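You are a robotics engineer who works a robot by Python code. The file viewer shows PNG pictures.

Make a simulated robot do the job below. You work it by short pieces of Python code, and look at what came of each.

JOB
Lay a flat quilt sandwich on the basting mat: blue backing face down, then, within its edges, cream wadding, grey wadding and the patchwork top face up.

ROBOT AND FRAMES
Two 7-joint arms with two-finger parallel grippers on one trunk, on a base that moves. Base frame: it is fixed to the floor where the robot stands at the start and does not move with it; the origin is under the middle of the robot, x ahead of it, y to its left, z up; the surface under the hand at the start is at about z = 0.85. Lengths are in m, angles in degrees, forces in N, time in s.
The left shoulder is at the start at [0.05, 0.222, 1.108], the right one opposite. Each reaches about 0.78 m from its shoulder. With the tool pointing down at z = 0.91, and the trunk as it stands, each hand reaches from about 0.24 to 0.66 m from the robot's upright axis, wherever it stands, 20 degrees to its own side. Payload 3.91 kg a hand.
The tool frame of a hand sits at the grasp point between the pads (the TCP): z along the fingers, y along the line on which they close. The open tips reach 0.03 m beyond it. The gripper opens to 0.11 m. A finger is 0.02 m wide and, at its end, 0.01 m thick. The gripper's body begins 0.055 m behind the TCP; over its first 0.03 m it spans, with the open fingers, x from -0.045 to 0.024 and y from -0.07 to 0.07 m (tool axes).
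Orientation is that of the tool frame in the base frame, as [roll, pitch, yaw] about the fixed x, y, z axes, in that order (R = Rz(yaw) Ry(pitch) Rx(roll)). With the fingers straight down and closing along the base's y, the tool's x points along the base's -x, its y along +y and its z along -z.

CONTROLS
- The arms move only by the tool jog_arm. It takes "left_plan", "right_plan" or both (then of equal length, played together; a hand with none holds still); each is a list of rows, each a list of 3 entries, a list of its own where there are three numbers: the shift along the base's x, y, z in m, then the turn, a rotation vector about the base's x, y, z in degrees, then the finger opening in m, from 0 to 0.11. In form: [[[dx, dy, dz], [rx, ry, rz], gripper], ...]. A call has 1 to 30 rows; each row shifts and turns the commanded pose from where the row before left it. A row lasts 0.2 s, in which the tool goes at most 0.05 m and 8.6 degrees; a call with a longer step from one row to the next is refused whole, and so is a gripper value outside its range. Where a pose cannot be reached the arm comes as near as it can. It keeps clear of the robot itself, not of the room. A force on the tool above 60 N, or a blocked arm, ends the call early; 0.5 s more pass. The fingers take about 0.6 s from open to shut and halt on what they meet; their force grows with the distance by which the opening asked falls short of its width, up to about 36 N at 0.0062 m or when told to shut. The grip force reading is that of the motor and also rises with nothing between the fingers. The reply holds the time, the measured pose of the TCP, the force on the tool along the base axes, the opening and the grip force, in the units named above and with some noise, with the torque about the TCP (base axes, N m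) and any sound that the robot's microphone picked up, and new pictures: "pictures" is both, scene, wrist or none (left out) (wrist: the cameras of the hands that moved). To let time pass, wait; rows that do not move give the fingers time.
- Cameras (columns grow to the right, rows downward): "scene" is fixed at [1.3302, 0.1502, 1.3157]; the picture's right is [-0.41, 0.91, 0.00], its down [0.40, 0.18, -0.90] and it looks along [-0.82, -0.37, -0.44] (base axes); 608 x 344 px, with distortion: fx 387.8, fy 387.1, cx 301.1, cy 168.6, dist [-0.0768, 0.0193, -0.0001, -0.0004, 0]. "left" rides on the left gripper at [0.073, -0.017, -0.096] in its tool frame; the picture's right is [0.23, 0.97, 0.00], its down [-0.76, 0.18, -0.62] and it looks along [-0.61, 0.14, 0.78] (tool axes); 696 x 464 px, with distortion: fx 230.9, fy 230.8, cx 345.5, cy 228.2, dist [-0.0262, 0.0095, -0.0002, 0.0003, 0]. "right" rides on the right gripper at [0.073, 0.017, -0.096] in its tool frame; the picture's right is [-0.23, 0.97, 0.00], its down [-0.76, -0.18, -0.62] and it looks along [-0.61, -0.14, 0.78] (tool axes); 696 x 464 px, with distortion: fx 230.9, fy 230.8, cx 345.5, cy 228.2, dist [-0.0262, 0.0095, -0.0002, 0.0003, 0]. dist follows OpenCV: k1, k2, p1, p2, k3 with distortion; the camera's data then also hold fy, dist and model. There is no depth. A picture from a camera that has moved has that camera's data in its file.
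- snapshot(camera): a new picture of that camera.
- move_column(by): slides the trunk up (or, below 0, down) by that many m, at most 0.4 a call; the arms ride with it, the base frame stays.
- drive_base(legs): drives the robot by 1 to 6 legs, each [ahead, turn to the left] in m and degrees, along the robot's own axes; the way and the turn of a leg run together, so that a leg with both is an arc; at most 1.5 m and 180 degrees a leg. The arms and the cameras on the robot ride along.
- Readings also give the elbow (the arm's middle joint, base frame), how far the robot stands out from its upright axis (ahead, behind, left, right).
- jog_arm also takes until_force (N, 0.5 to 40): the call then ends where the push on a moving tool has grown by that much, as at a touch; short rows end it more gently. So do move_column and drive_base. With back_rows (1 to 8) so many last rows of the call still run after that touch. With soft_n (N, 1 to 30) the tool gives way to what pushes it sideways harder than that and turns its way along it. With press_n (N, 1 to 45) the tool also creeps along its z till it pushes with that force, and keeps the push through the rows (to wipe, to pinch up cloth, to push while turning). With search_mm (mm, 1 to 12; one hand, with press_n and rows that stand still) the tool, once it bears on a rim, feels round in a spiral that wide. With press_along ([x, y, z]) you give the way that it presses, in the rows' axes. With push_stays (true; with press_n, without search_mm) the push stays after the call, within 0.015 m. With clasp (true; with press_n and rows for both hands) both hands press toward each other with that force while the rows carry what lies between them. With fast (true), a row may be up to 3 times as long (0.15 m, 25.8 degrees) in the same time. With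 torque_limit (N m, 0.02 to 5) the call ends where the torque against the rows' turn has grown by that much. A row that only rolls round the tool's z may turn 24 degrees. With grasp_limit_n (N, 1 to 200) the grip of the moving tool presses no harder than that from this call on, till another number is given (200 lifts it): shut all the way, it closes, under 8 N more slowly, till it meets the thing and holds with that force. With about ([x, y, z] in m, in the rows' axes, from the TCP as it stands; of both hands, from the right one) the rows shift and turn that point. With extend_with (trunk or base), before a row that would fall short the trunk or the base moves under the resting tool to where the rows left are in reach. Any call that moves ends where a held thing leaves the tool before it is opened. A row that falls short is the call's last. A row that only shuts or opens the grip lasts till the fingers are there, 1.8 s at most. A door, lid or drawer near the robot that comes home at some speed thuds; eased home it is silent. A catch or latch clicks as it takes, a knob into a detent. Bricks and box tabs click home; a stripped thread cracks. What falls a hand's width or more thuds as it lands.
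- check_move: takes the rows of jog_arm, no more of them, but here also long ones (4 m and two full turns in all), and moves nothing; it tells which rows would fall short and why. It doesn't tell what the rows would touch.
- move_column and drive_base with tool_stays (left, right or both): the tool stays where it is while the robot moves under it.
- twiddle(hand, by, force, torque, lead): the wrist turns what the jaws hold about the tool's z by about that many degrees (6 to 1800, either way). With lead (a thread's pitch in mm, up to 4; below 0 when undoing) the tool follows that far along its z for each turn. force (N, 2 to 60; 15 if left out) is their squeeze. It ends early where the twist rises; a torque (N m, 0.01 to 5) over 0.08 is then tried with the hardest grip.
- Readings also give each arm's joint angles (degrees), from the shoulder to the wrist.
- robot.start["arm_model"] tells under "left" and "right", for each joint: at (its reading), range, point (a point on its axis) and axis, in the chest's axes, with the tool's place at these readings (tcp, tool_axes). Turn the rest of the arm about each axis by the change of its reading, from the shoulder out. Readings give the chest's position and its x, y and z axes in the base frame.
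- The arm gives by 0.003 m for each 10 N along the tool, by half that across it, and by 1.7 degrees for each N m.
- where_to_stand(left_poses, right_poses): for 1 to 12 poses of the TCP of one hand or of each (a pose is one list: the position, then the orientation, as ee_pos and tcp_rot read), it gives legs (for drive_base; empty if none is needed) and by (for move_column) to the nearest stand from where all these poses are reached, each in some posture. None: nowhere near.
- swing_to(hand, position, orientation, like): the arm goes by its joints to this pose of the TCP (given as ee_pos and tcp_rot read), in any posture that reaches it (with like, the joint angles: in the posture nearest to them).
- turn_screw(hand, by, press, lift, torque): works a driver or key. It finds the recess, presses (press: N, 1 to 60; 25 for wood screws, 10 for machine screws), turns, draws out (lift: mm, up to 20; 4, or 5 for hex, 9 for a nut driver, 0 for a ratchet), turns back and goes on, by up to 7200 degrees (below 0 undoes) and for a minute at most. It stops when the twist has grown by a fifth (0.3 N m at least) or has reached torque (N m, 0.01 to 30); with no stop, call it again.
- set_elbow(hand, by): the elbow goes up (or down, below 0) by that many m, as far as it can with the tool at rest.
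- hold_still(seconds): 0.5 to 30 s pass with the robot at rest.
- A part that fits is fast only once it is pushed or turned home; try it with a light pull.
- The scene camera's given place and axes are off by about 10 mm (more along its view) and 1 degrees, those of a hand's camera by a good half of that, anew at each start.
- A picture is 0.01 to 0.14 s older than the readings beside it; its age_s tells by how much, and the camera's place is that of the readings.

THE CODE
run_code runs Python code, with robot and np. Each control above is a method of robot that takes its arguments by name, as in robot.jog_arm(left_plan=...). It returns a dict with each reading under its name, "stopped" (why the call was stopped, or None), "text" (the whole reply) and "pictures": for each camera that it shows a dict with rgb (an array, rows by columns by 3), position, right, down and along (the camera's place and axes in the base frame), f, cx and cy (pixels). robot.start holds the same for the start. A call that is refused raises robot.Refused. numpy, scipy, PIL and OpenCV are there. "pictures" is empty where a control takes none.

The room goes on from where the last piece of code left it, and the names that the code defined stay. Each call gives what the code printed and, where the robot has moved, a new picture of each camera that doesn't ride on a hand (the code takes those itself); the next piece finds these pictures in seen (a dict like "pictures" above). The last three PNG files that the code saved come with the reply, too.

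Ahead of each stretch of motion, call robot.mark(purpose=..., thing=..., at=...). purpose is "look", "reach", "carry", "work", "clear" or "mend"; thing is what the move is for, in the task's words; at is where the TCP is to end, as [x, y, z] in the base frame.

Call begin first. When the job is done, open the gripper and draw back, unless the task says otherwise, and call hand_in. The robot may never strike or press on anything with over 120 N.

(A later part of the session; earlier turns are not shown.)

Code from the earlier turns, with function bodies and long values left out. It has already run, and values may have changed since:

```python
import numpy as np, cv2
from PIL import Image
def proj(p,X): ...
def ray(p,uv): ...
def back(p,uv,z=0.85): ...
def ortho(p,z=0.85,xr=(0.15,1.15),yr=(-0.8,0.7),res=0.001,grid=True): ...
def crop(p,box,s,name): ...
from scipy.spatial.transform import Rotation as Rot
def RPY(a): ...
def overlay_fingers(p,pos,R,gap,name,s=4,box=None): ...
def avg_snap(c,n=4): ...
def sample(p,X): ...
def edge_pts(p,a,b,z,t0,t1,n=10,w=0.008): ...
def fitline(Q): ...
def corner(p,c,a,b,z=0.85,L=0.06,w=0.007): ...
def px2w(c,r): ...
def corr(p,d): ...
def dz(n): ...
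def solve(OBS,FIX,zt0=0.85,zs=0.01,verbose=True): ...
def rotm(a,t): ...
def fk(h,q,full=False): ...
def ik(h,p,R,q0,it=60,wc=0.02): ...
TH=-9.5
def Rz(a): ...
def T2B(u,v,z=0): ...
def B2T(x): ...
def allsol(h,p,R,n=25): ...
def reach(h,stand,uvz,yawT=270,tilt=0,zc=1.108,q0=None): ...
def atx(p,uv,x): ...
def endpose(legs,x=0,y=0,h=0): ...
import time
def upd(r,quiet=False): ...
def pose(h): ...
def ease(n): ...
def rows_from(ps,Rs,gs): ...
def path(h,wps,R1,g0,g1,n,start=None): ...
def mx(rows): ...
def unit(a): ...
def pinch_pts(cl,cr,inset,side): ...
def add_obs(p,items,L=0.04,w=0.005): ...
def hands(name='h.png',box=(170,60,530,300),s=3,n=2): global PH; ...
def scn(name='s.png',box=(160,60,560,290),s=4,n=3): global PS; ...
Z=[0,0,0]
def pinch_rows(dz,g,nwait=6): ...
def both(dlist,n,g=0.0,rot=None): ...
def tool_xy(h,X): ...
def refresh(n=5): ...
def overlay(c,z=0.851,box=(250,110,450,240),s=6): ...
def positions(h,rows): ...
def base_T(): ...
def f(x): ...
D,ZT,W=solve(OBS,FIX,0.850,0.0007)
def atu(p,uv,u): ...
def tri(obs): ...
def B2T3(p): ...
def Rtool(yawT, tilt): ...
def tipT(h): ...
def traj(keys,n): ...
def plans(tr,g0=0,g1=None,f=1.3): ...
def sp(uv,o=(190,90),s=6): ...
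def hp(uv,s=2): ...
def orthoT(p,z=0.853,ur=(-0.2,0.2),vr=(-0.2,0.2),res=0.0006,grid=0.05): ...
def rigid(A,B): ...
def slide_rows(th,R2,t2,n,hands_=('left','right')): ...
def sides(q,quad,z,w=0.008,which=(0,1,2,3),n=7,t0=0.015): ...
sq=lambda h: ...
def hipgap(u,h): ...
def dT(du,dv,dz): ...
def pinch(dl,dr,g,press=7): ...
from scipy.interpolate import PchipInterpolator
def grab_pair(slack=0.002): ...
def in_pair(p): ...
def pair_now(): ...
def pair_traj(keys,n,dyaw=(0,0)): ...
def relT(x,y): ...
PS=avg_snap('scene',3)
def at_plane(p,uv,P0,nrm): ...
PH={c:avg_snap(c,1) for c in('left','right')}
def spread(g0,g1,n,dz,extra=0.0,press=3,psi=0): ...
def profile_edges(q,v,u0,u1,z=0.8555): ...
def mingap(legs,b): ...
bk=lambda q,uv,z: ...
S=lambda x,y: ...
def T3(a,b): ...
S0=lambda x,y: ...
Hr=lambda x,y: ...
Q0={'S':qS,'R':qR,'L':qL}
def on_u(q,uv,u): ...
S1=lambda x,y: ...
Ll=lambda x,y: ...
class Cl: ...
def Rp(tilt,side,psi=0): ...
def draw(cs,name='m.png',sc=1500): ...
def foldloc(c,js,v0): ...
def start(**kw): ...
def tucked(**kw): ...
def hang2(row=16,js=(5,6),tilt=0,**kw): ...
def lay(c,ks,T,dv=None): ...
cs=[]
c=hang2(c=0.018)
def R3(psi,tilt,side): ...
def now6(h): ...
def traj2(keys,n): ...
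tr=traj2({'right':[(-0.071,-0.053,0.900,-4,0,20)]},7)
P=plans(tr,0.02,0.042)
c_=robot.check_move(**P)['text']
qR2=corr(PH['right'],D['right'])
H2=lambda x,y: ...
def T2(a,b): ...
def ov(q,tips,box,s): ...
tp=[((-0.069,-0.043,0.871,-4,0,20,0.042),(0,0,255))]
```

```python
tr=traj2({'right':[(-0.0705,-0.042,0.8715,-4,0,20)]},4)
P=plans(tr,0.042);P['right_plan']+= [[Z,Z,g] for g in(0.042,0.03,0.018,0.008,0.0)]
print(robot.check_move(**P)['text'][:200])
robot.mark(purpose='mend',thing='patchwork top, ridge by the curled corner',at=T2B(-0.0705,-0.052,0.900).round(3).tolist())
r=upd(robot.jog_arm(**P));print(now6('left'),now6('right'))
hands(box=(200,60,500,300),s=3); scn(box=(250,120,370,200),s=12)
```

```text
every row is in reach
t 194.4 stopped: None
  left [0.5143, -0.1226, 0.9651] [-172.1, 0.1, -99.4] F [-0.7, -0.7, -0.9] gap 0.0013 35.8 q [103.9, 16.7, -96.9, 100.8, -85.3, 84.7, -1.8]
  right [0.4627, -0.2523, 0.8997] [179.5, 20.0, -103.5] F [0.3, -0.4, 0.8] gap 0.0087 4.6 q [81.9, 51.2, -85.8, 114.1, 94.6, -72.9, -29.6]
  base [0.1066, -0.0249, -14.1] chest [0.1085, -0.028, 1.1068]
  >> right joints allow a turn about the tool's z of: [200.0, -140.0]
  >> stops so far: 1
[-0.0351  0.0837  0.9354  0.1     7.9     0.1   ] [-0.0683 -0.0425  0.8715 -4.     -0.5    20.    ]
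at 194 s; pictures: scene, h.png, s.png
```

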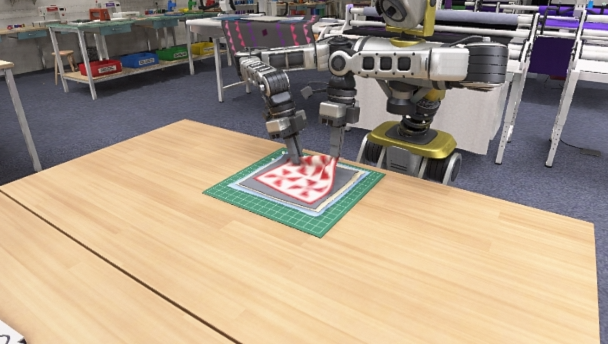

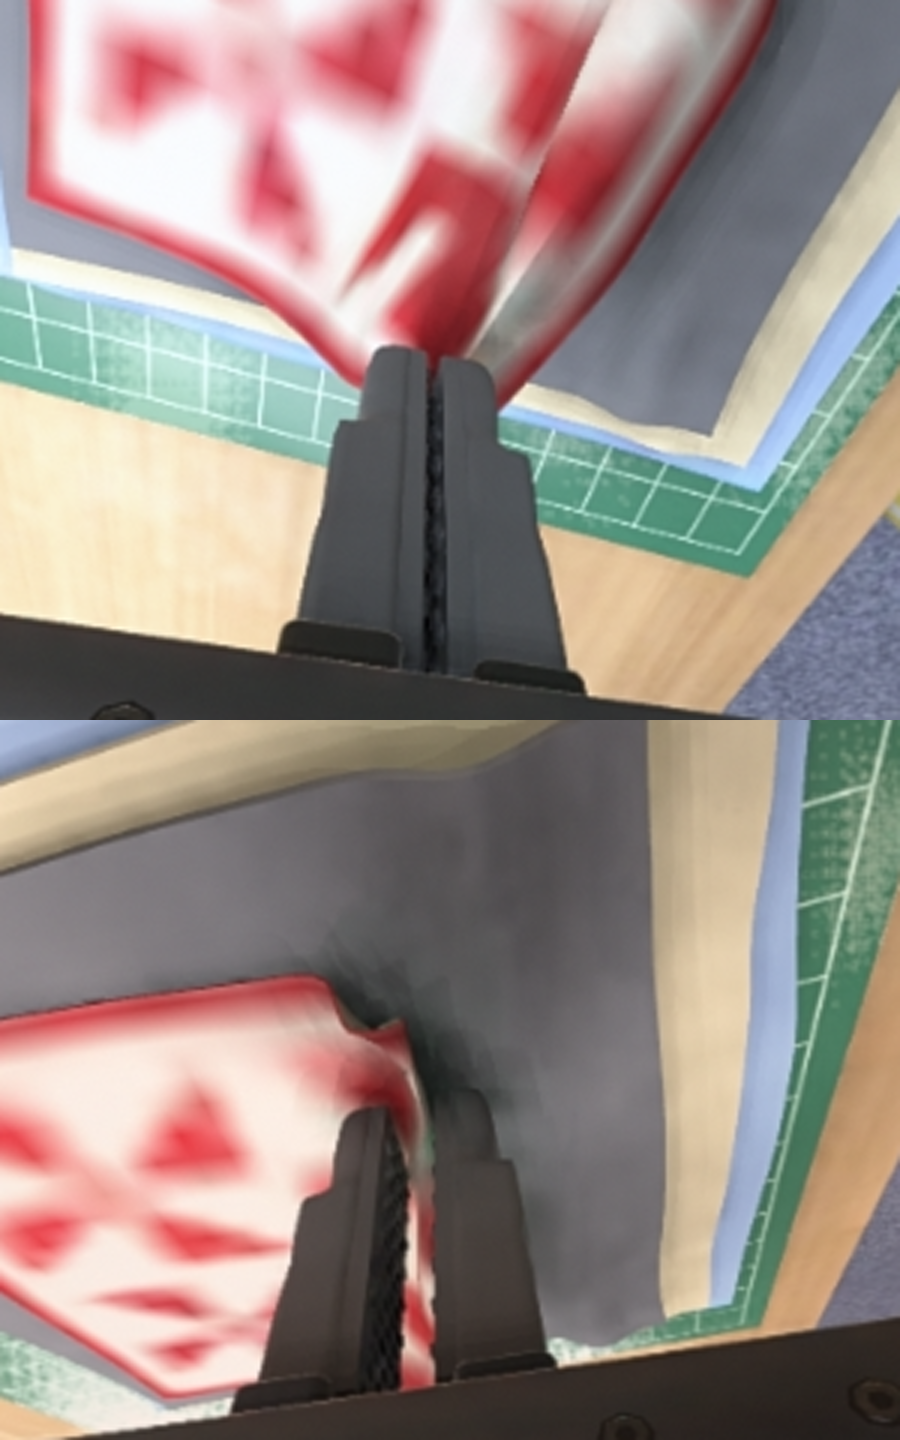

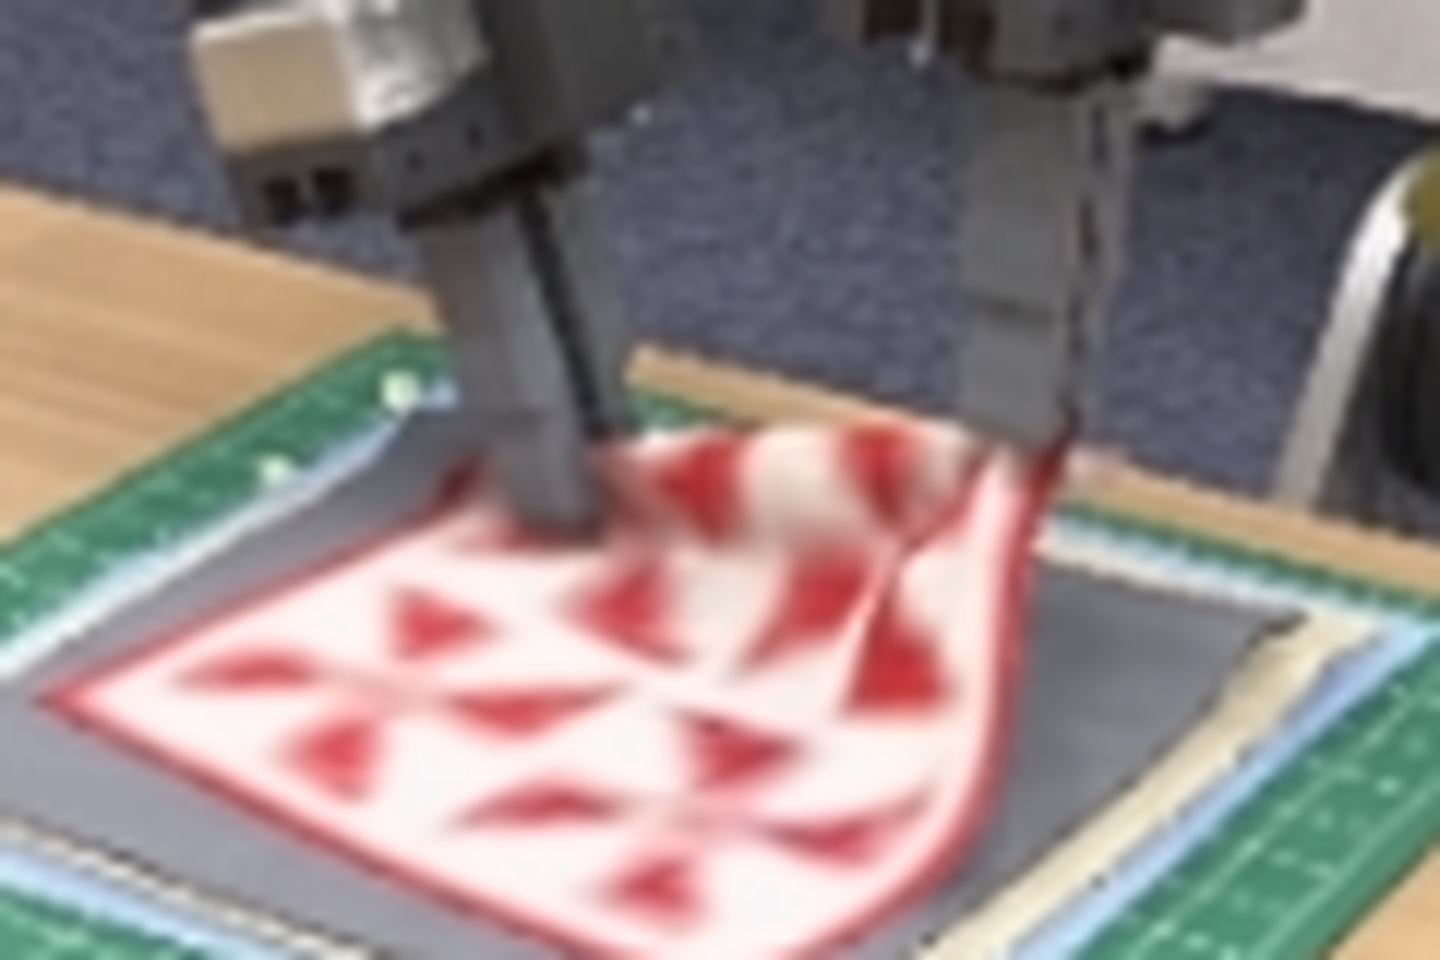

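```python
hands(box=(200,60,500,300),s=3,n=3)
crop(PH['right'],(290,130,400,290),8,'h.png')
qR=corr(PH['right'],D['right']);qL=corr(PH['left'],D['left']);qS=corr(PS,D['scene'])
o=np.hstack([orthoT(q,0.861,(-0.16,0.14),(-0.15,0.15),0.0005) for q in(qL,qR,qS)])
Image.fromarray(o).save('o.png')
s_=robot.snapshot(camera='right');print({k:v for k,v in s_.items() if k not in('pictures','text')}); print(s_['text'][:600])
```

```text
{'stopped': None, 'taken': ''}
taken
at 194 s; pictures: h.png, o.png
```

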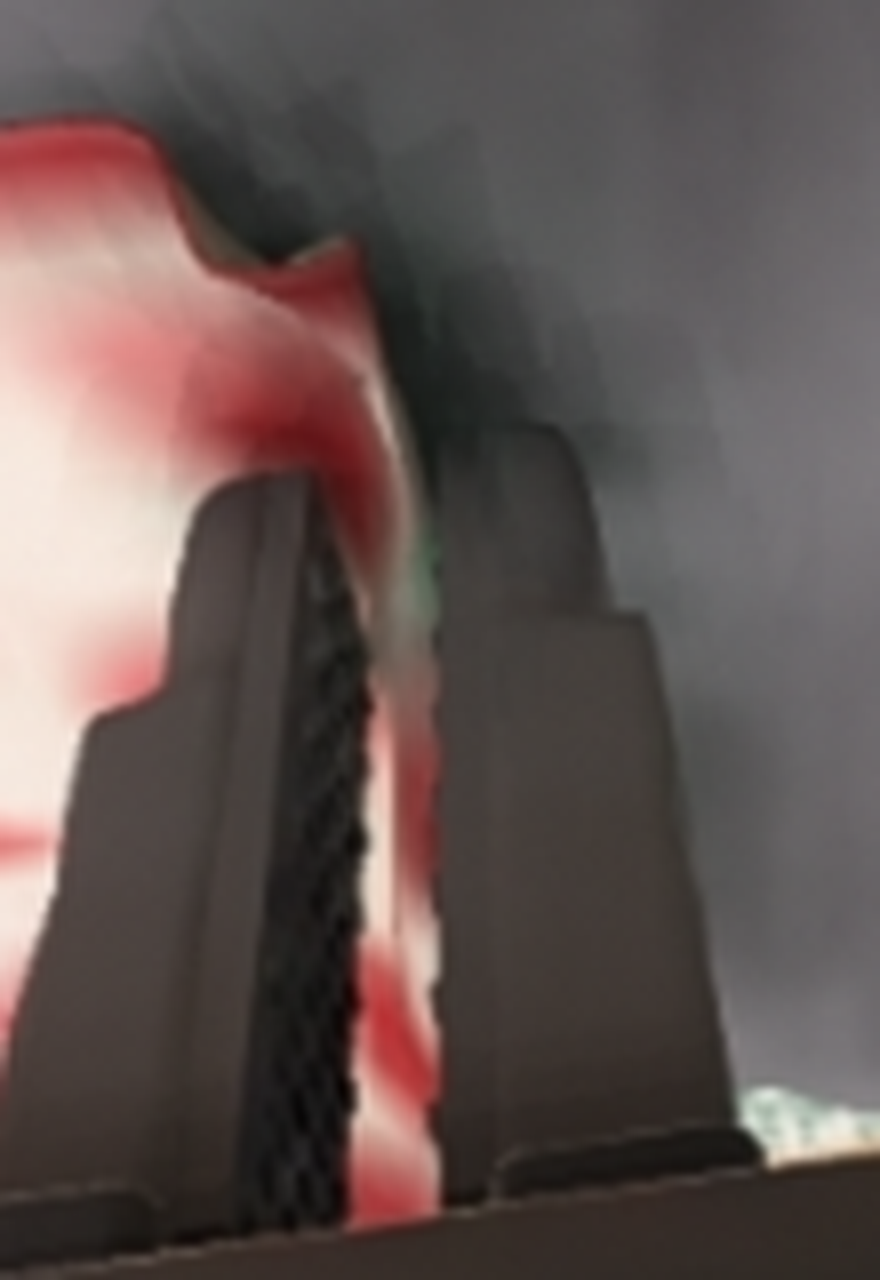

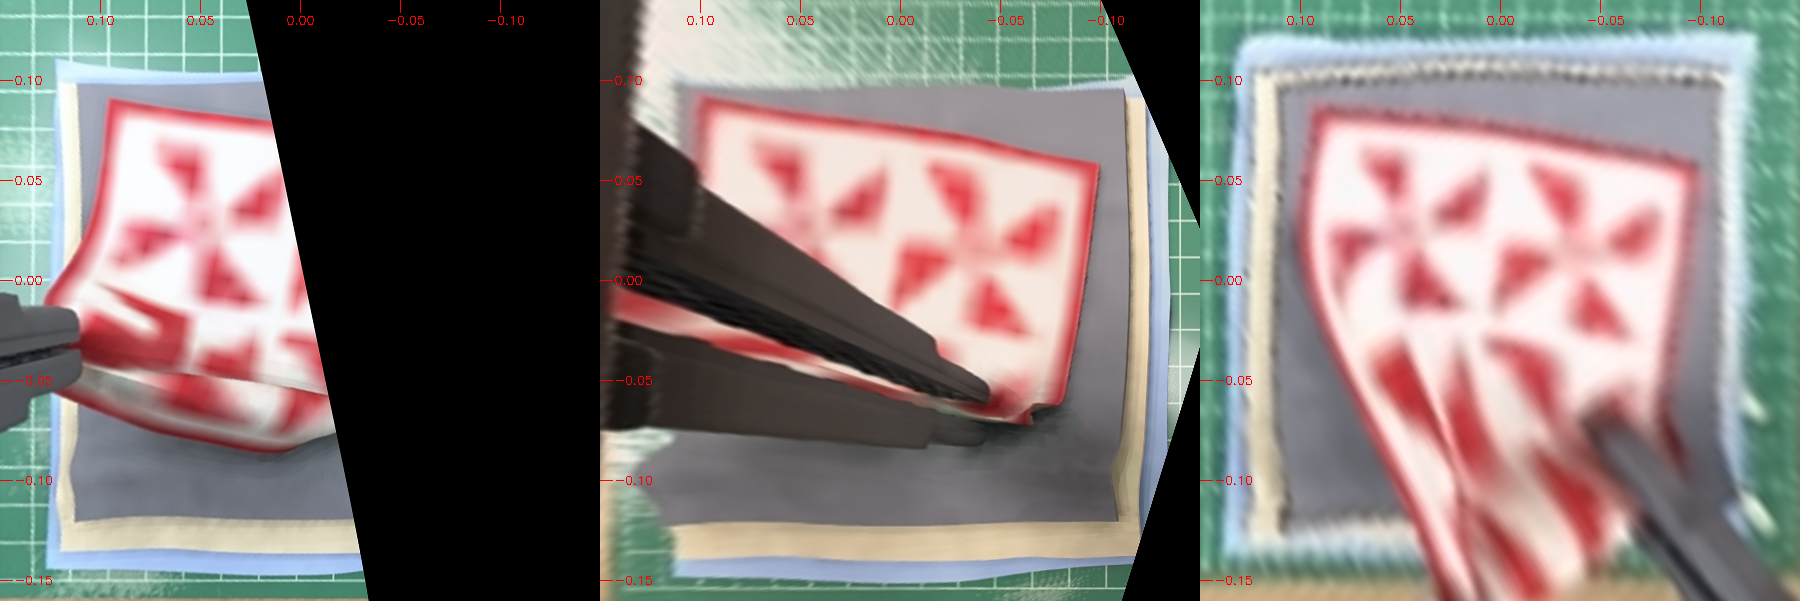

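```python
tr=traj2({'left':[(-0.028,0.0836,0.946,0,8,0),(-0.012,0.0836,0.962,0,8,0),(0.033,0.0836,1.003,0,10,0),(0.086,0.0836,1.040,0,12,0)],
          'right':[(-0.056,-0.050,0.897,-3,0,16),(-0.022,-0.058,0.932,-1,0,11),(0.028,-0.060,0.977,0,0,9),(0.086,-0.060,1.014,0,0,8)]},17)
P=plans(tr,0)
for k in P: P[k]=[[Z,Z,0.0]]+P[k]
c_=robot.check_move(**P)['text'];print(c_[:500],mx(P['right_plan']))
if c_.startswith('every'):
    robot.mark(purpose='mend',thing='patchwork top',at=T2B(0.086,-0.064,1.044).round(3).tolist())
    r=upd(robot.jog_arm(**P));print(now6('left'),now6('right'))
    time.sleep(1.0)
    hands(box=(200,40,500,280),s=3); scn(box=(225,90,365,220),s=9)
```

```text
every row is in reach (np.float64(0.0149), np.float64(1.77))
t 198.4 stopped: None
  left [0.6297, -0.1419, 1.069] [-168.1, -0.1, -99.6] F [0.1, -1.0, -0.7] gap 0.0013 36.0 q [110.0, 8.8, -92.4, 66.5, -82.6, 93.0, -27.8]
  right [0.6119, -0.2894, 1.0442] [-179.7, 8.0, -99.6] F [0.2, 0.5, -0.1] gap 0.0087 4.3 q [101.1, 22.7, -84.0, 61.6, 100.5, -99.0, -53.4]
  base [0.1066, -0.0249, -14.1] chest [0.1101, -0.028, 1.1046]
  >> left joints allow a turn about the tool's z of: [140.0, -200.0]
  >> right joints allow a turn about the tool's z of: [230.0, -110.0]
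  >> stops so far: 1
[ 0.084   0.0836  1.0396 -0.1    11.9    -0.1   ] [ 0.0847 -0.0606  1.0145 -0.1     0.3     8.    ]
at 200 s; pictures: scene, h.png, s.png
```

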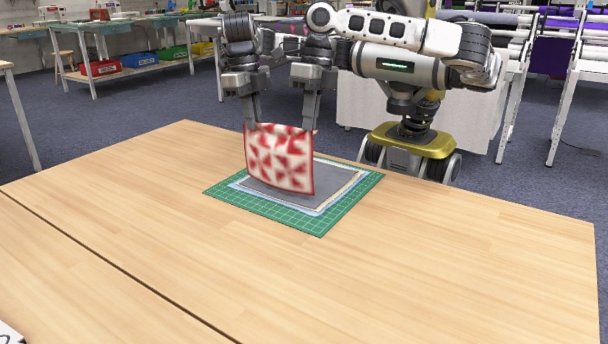

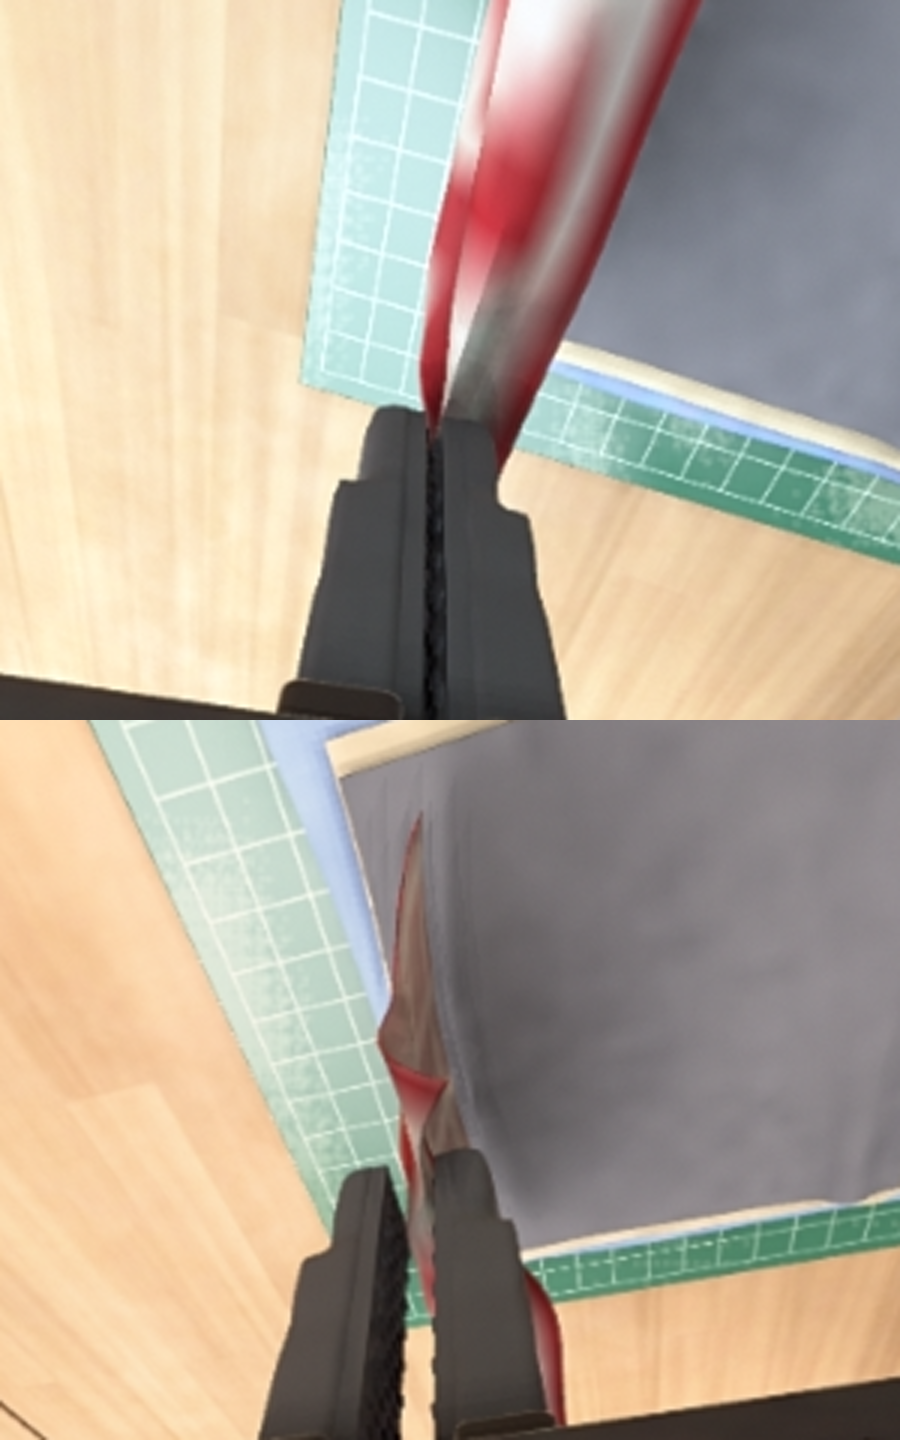

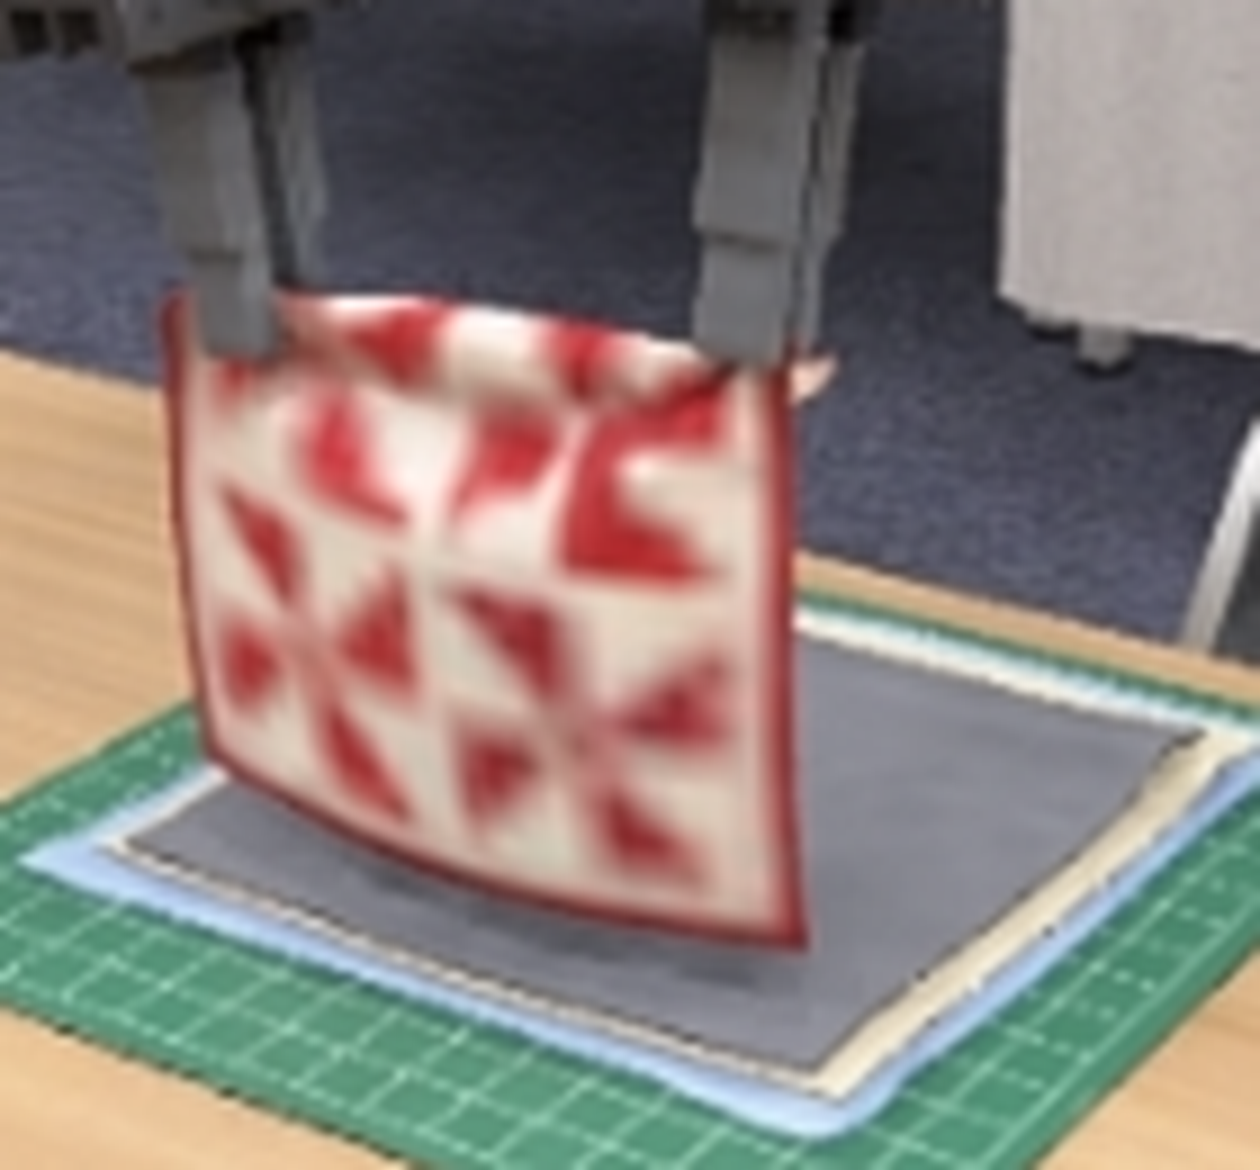

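```python
hands(box=(200,40,500,280),s=3,n=3); scn(box=(225,90,365,220),s=9,n=4)
qS=corr(PS,D['scene']);qR=corr(PH['right'],D['right']);qL=corr(PH['left'],D['left'])
crop(PH['right'],(300,60,400,260),7,'h.png')
```

```text
at 200 s; pictures: s.png, h.png
```

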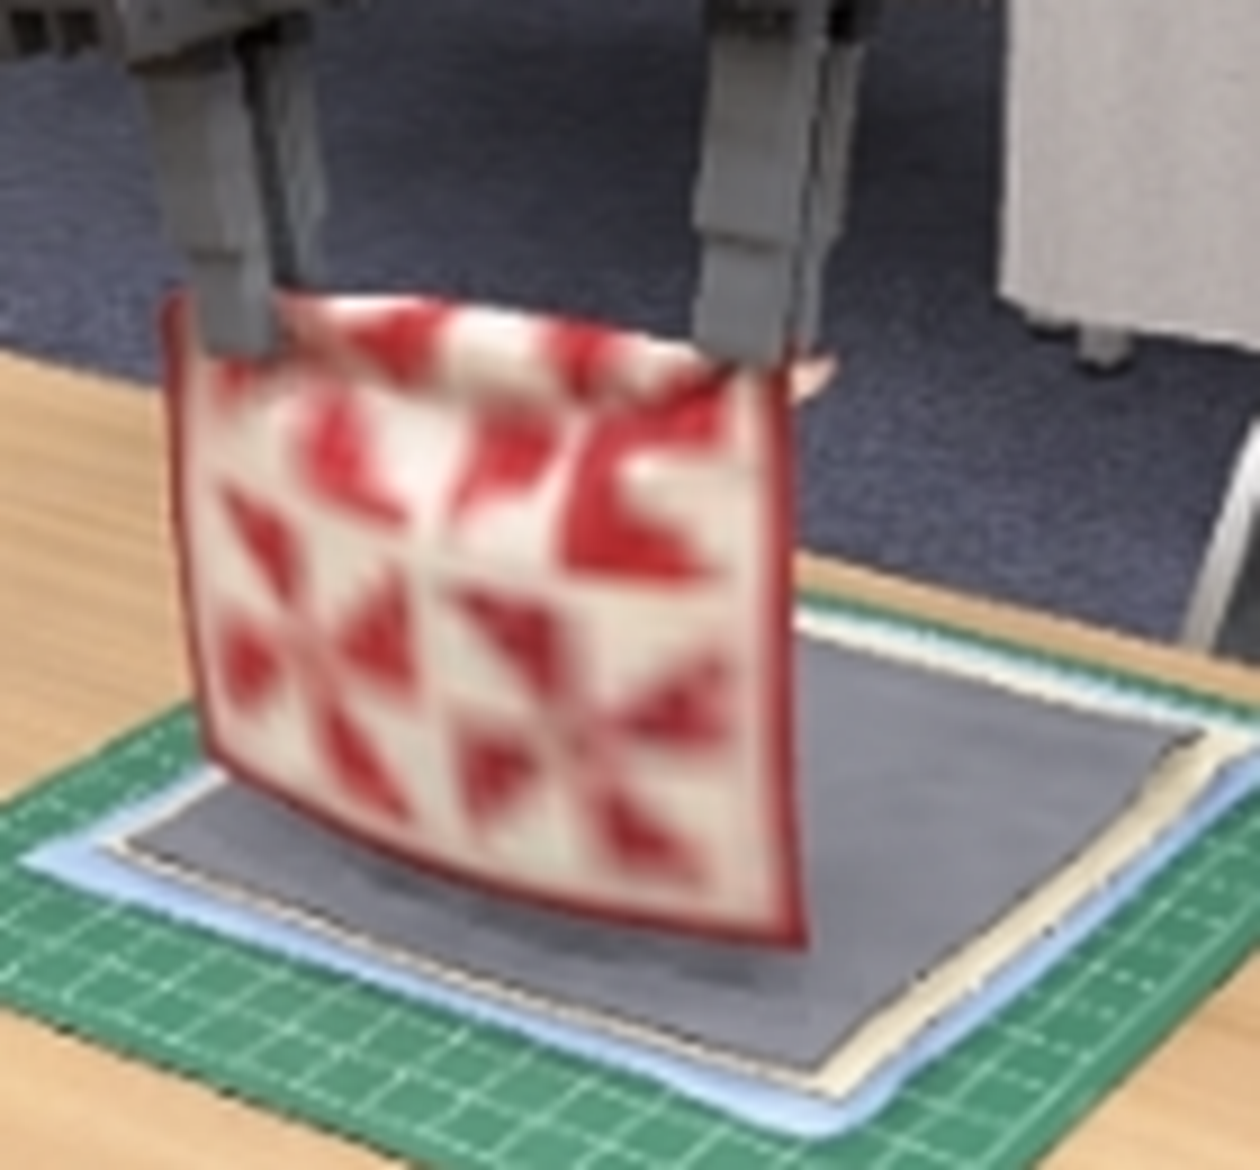

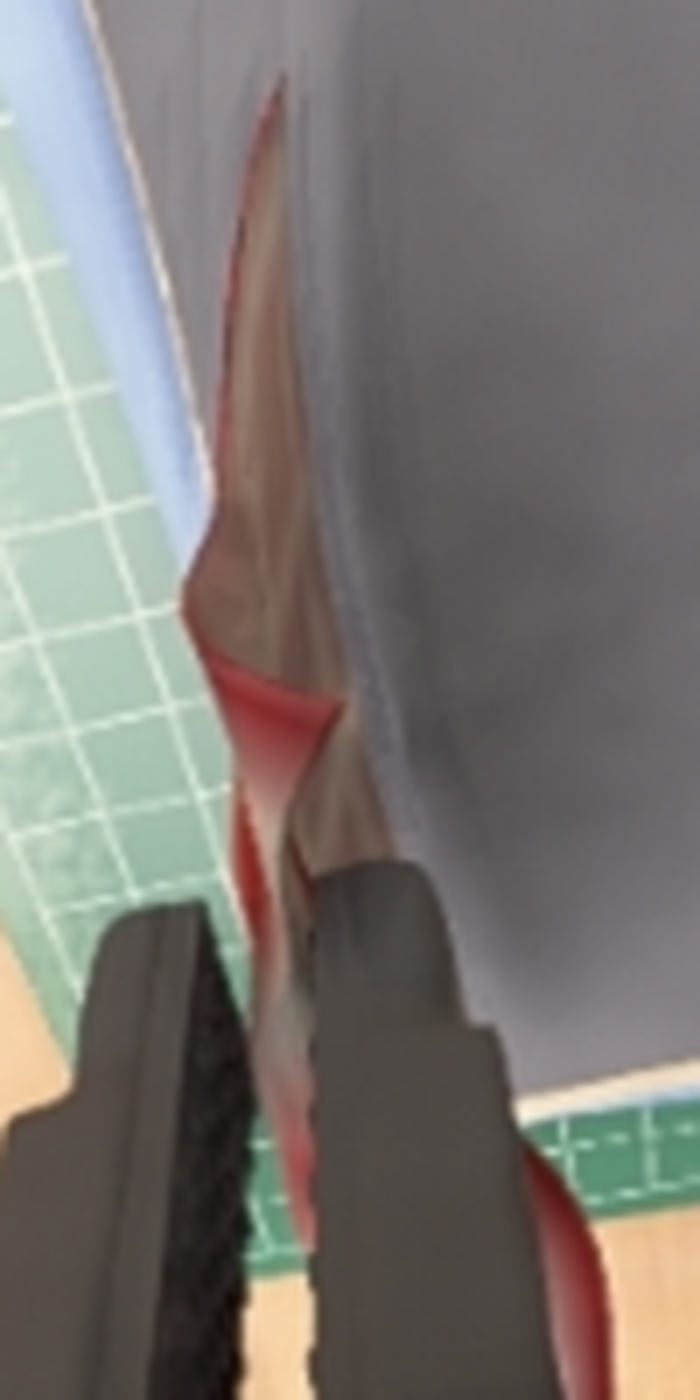

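```python
S=lambda x,y:sp((x,y),(225,90),9); Hr3=lambda x,y:sp((x,y),(300,60),7)
hr=T3(S(207,762),Hr3(285,72));print('hem R',hr)
print('fold',T3(S(160,315),Hr3(183,603)))
print('fold top',T3(S(175,292),Hr3(215,660)))
print('hem L',on_u(qS,S(810,950),0.07),on_u(qS,S(810,950),0.076))
for z in(1.03,1.02,1.01,1.0,0.99): print(z,bk(qR,Hr3(345,700),z),bk(qR,Hr3(288,830),z),bk(qR,Hr3(312,890),z))
print(now6('right'))
```

```text
hem R (array([ 0.0739, -0.1006,  0.8777]), np.float64(0.14), np.float64(0.4))
fold (array([ 0.0843, -0.097 ,  1.0131]), np.float64(0.31), np.float64(1.39))
fold top (array([ 0.0818, -0.0944,  1.0189]), np.float64(0.6), np.float64(2.71))
hem L [0.07   0.0941 0.8773] [0.076  0.0977 0.8814]
1.03 [ 0.0732 -0.0963  1.03  ] [ 0.0794 -0.087   1.03  ] [ 0.0789 -0.0813  1.03  ]
1.02 [ 0.074  -0.0906  1.02  ] [ 0.0809 -0.0803  1.02  ] [ 0.0804 -0.0741  1.02  ]
1.01 [ 0.0748 -0.0848  1.01  ] [ 0.0824 -0.0736  1.01  ] [ 0.0818 -0.0668  1.01  ]
1.0 [ 0.0757 -0.079   1.    ] [ 0.0838 -0.0669  1.    ] [ 0.0832 -0.0595  1.    ]
0.99 [ 0.0765 -0.0733  0.99  ] [ 0.0853 -0.0602  0.99  ] [ 0.0846 -0.0522  0.99  ]
[ 0.0847 -0.0606  1.0145 -0.1     0.3     8.    ]
at 200 s; pictures: none, as the robot has not moved
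```

```python
vl,vr=0.0866,-0.0573
KL=[(0.098,1.036,12),(0.095,1.024,13),(0.058,1.007,15),(0.008,0.980,15),(-0.030,0.941,12),(-0.052,0.902,6)]
KR=[(0.098,1.011,1),(0.096,0.999,2),(0.063,0.983,2),(0.022,0.959,-3),(-0.009,0.927,-12),(-0.028,0.895,-22)]
tr=traj2({'left':[(u,vl,z,0,t,0) for u,z,t in KL],'right':[(u,vr,z,0,t,8) for u,z,t in KR]},21)
P=plans(tr,0);c_=robot.check_move(**P)['text'];print(c_[:700],mx(P['left_plan']),mx(P['right_plan']))
if c_.startswith('every'):
    robot.mark(purpose='carry',thing='patchwork top',at=T2B(-0.075,vl,0.896).round(3).tolist())
    r=upd(robot.jog_arm(**P));print(now6('left'),now6('right'))
    hands(box=(200,40,500,280),s=3); scn(box=(225,120,385,230),s=9)
    qS=corr(PS,D['scene']);qR=corr(PH['right'],D['right']);qL=corr(PH['left'],D['left'])
    Image.fromarray(np.hstack([orthoT(q,0.861,(-0.16,0.14),(-0.15,0.15),0.0005) for q in(qL,qR,qS)])).save('o.png')
```

```text
every row is in reach (np.float64(0.0137), np.float64(1.59)) (np.float64(0.0122), np.float64(2.49))
t 204.1 stopped: None
  left [0.4992, -0.1164, 0.9312] [-173.7, 0.0, -99.8] F [0.7, -1.1, -0.4] gap 0.0013 36.5 q [101.4, 17.3, -98.6, 103.9, -86.9, 82.4, 0.5]
  right [0.5144, -0.2686, 0.9219] [158.0, 7.8, -99.8] F [0.5, 0.1, -0.4] gap 0.0023 27.2 q [89.2, 30.0, -89.4, 78.3, 110.2, -100.6, -45.8]
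  base [0.1066, -0.0249, -14.1] chest [0.1097, -0.0276, 1.1001]
  >> left joints allow a turn about the tool's z of: [170.0, -170.0]
  >> right joints allow a turn about the tool's z of: [240.0, -120.0]
  >> stops so far: 1
[-0.0518  0.0873  0.9014 -0.3     6.3     0.    ] [ -0.0262  -0.0565   0.8943  -0.3    -22.       7.8   ]
at 204 s; pictures: scene, h.png, s.png, o.png
```

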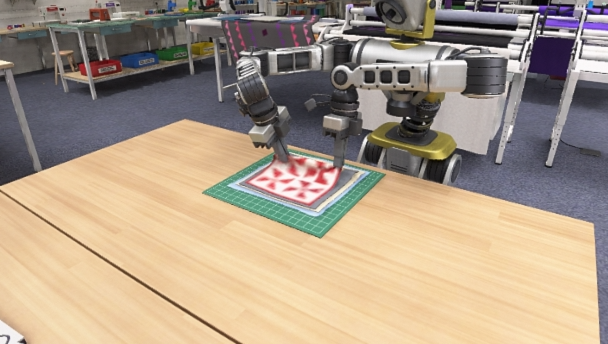

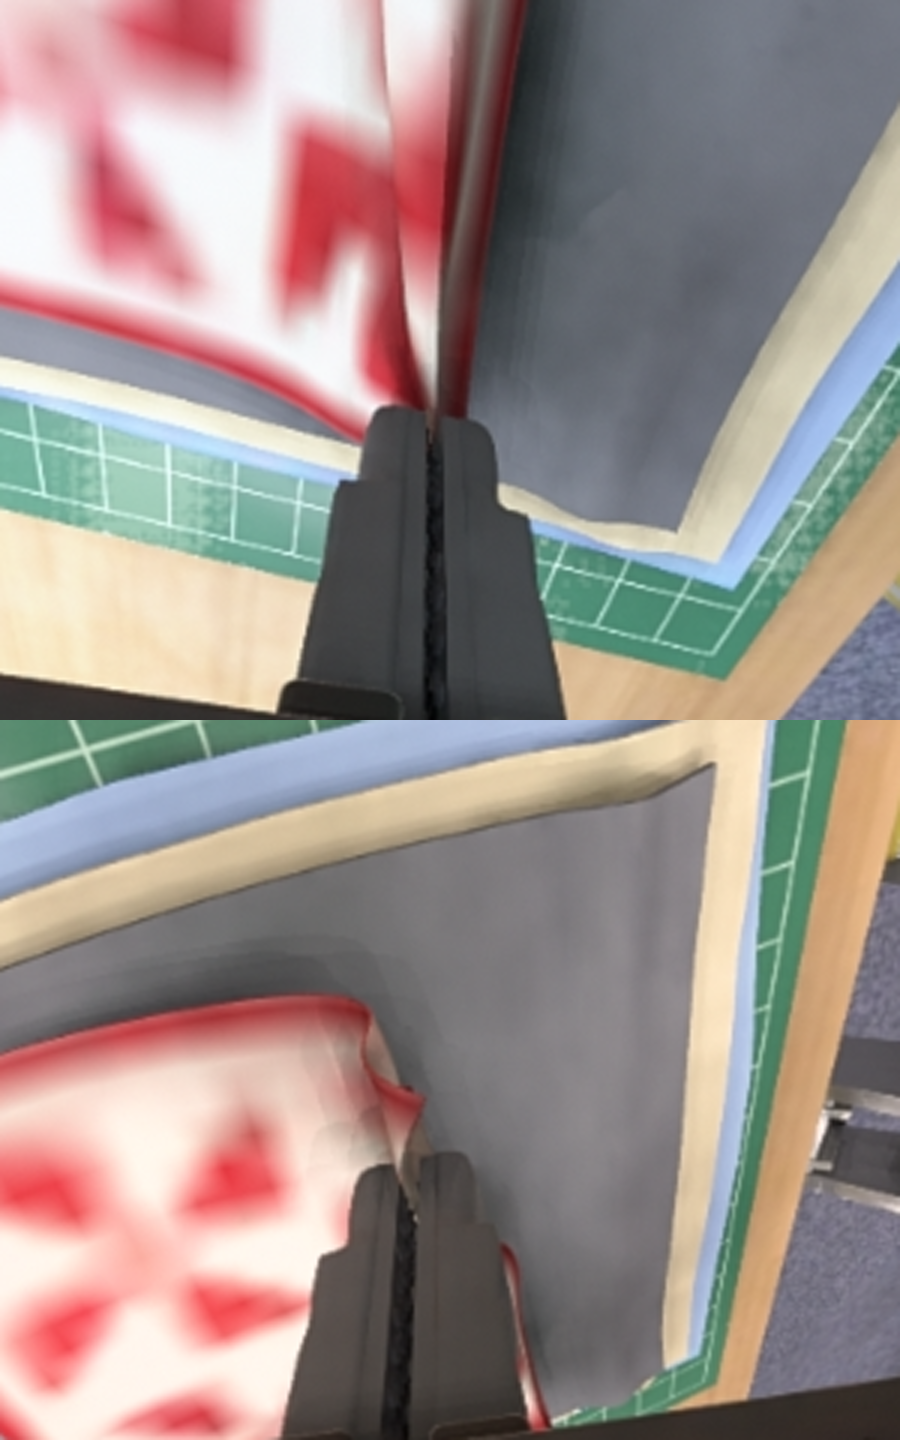

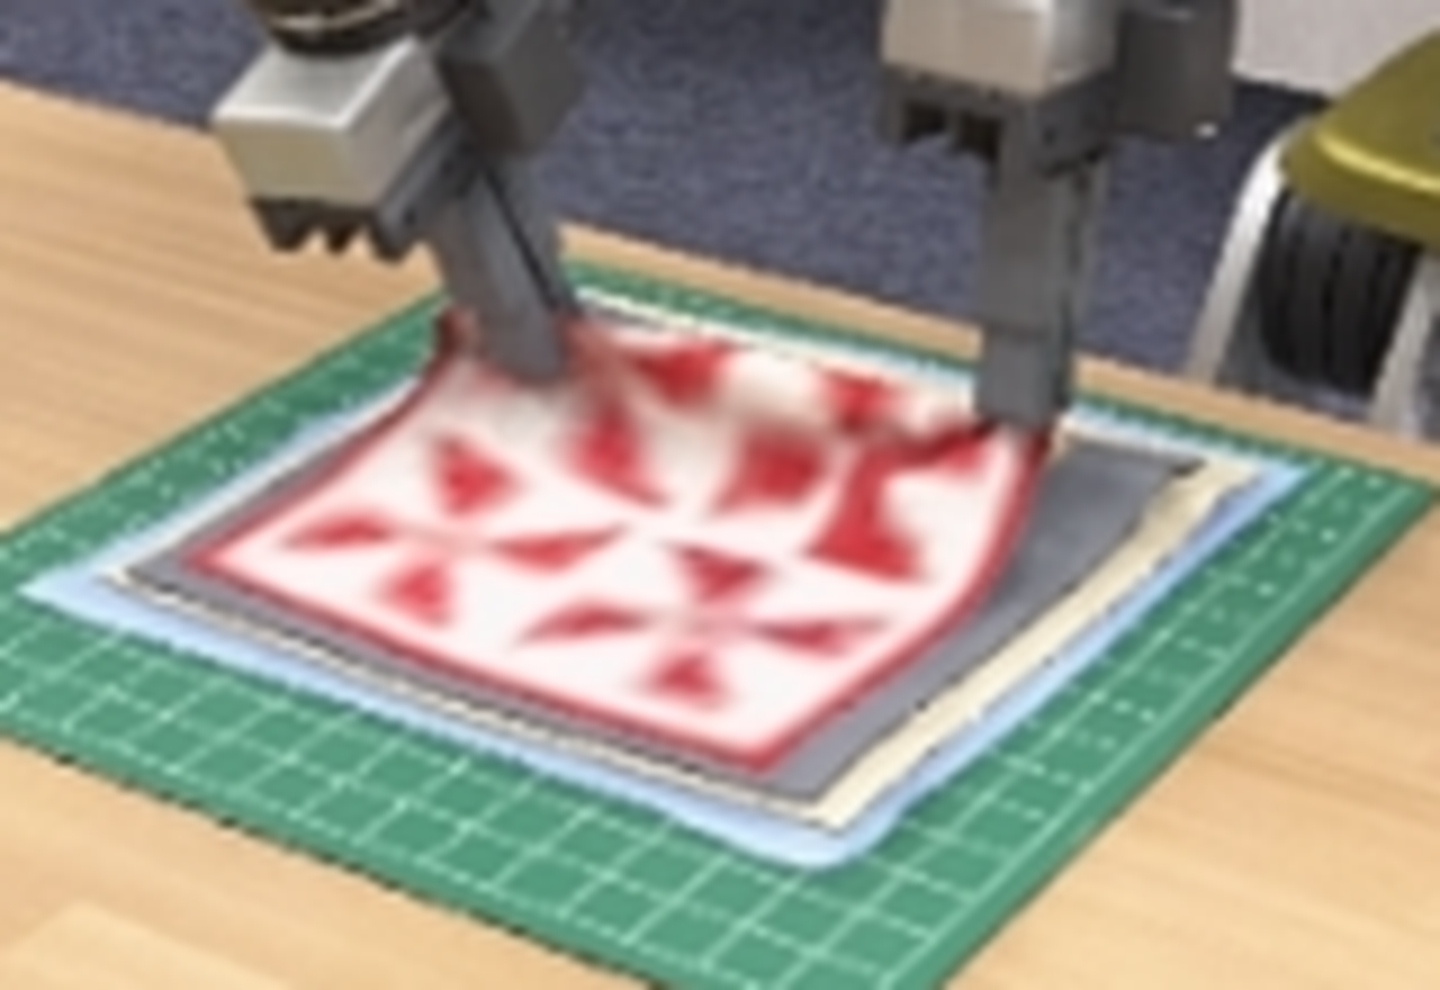

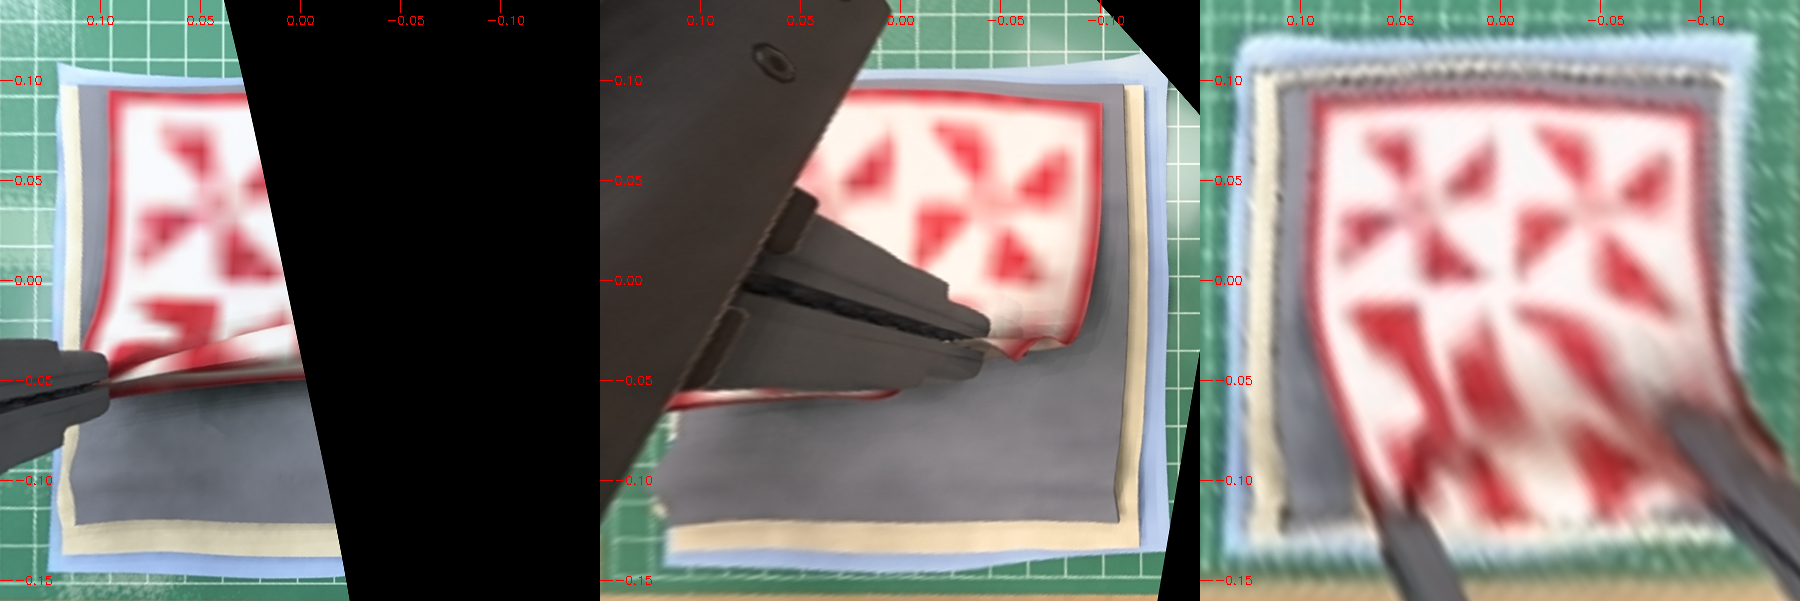

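```python
hands(box=(200,40,500,280),s=3,n=6)
crop(PH['right'],(300,115,390,245),11,'h.png')
scn(box=(262,135,312,175),s=24,n=8)
qS=corr(PS,D['scene']);qR=corr(PH['right'],D['right']);qL=corr(PH['left'],D['left'])
Image.fromarray(cv2.resize(PH['left']['rgb'][0:220,270:430],None,fx=6,fy=6,interpolation=cv2.INTER_CUBIC)).save('l.png')
```

```text
at 204 s; pictures: h.png, s.png, l.png
```

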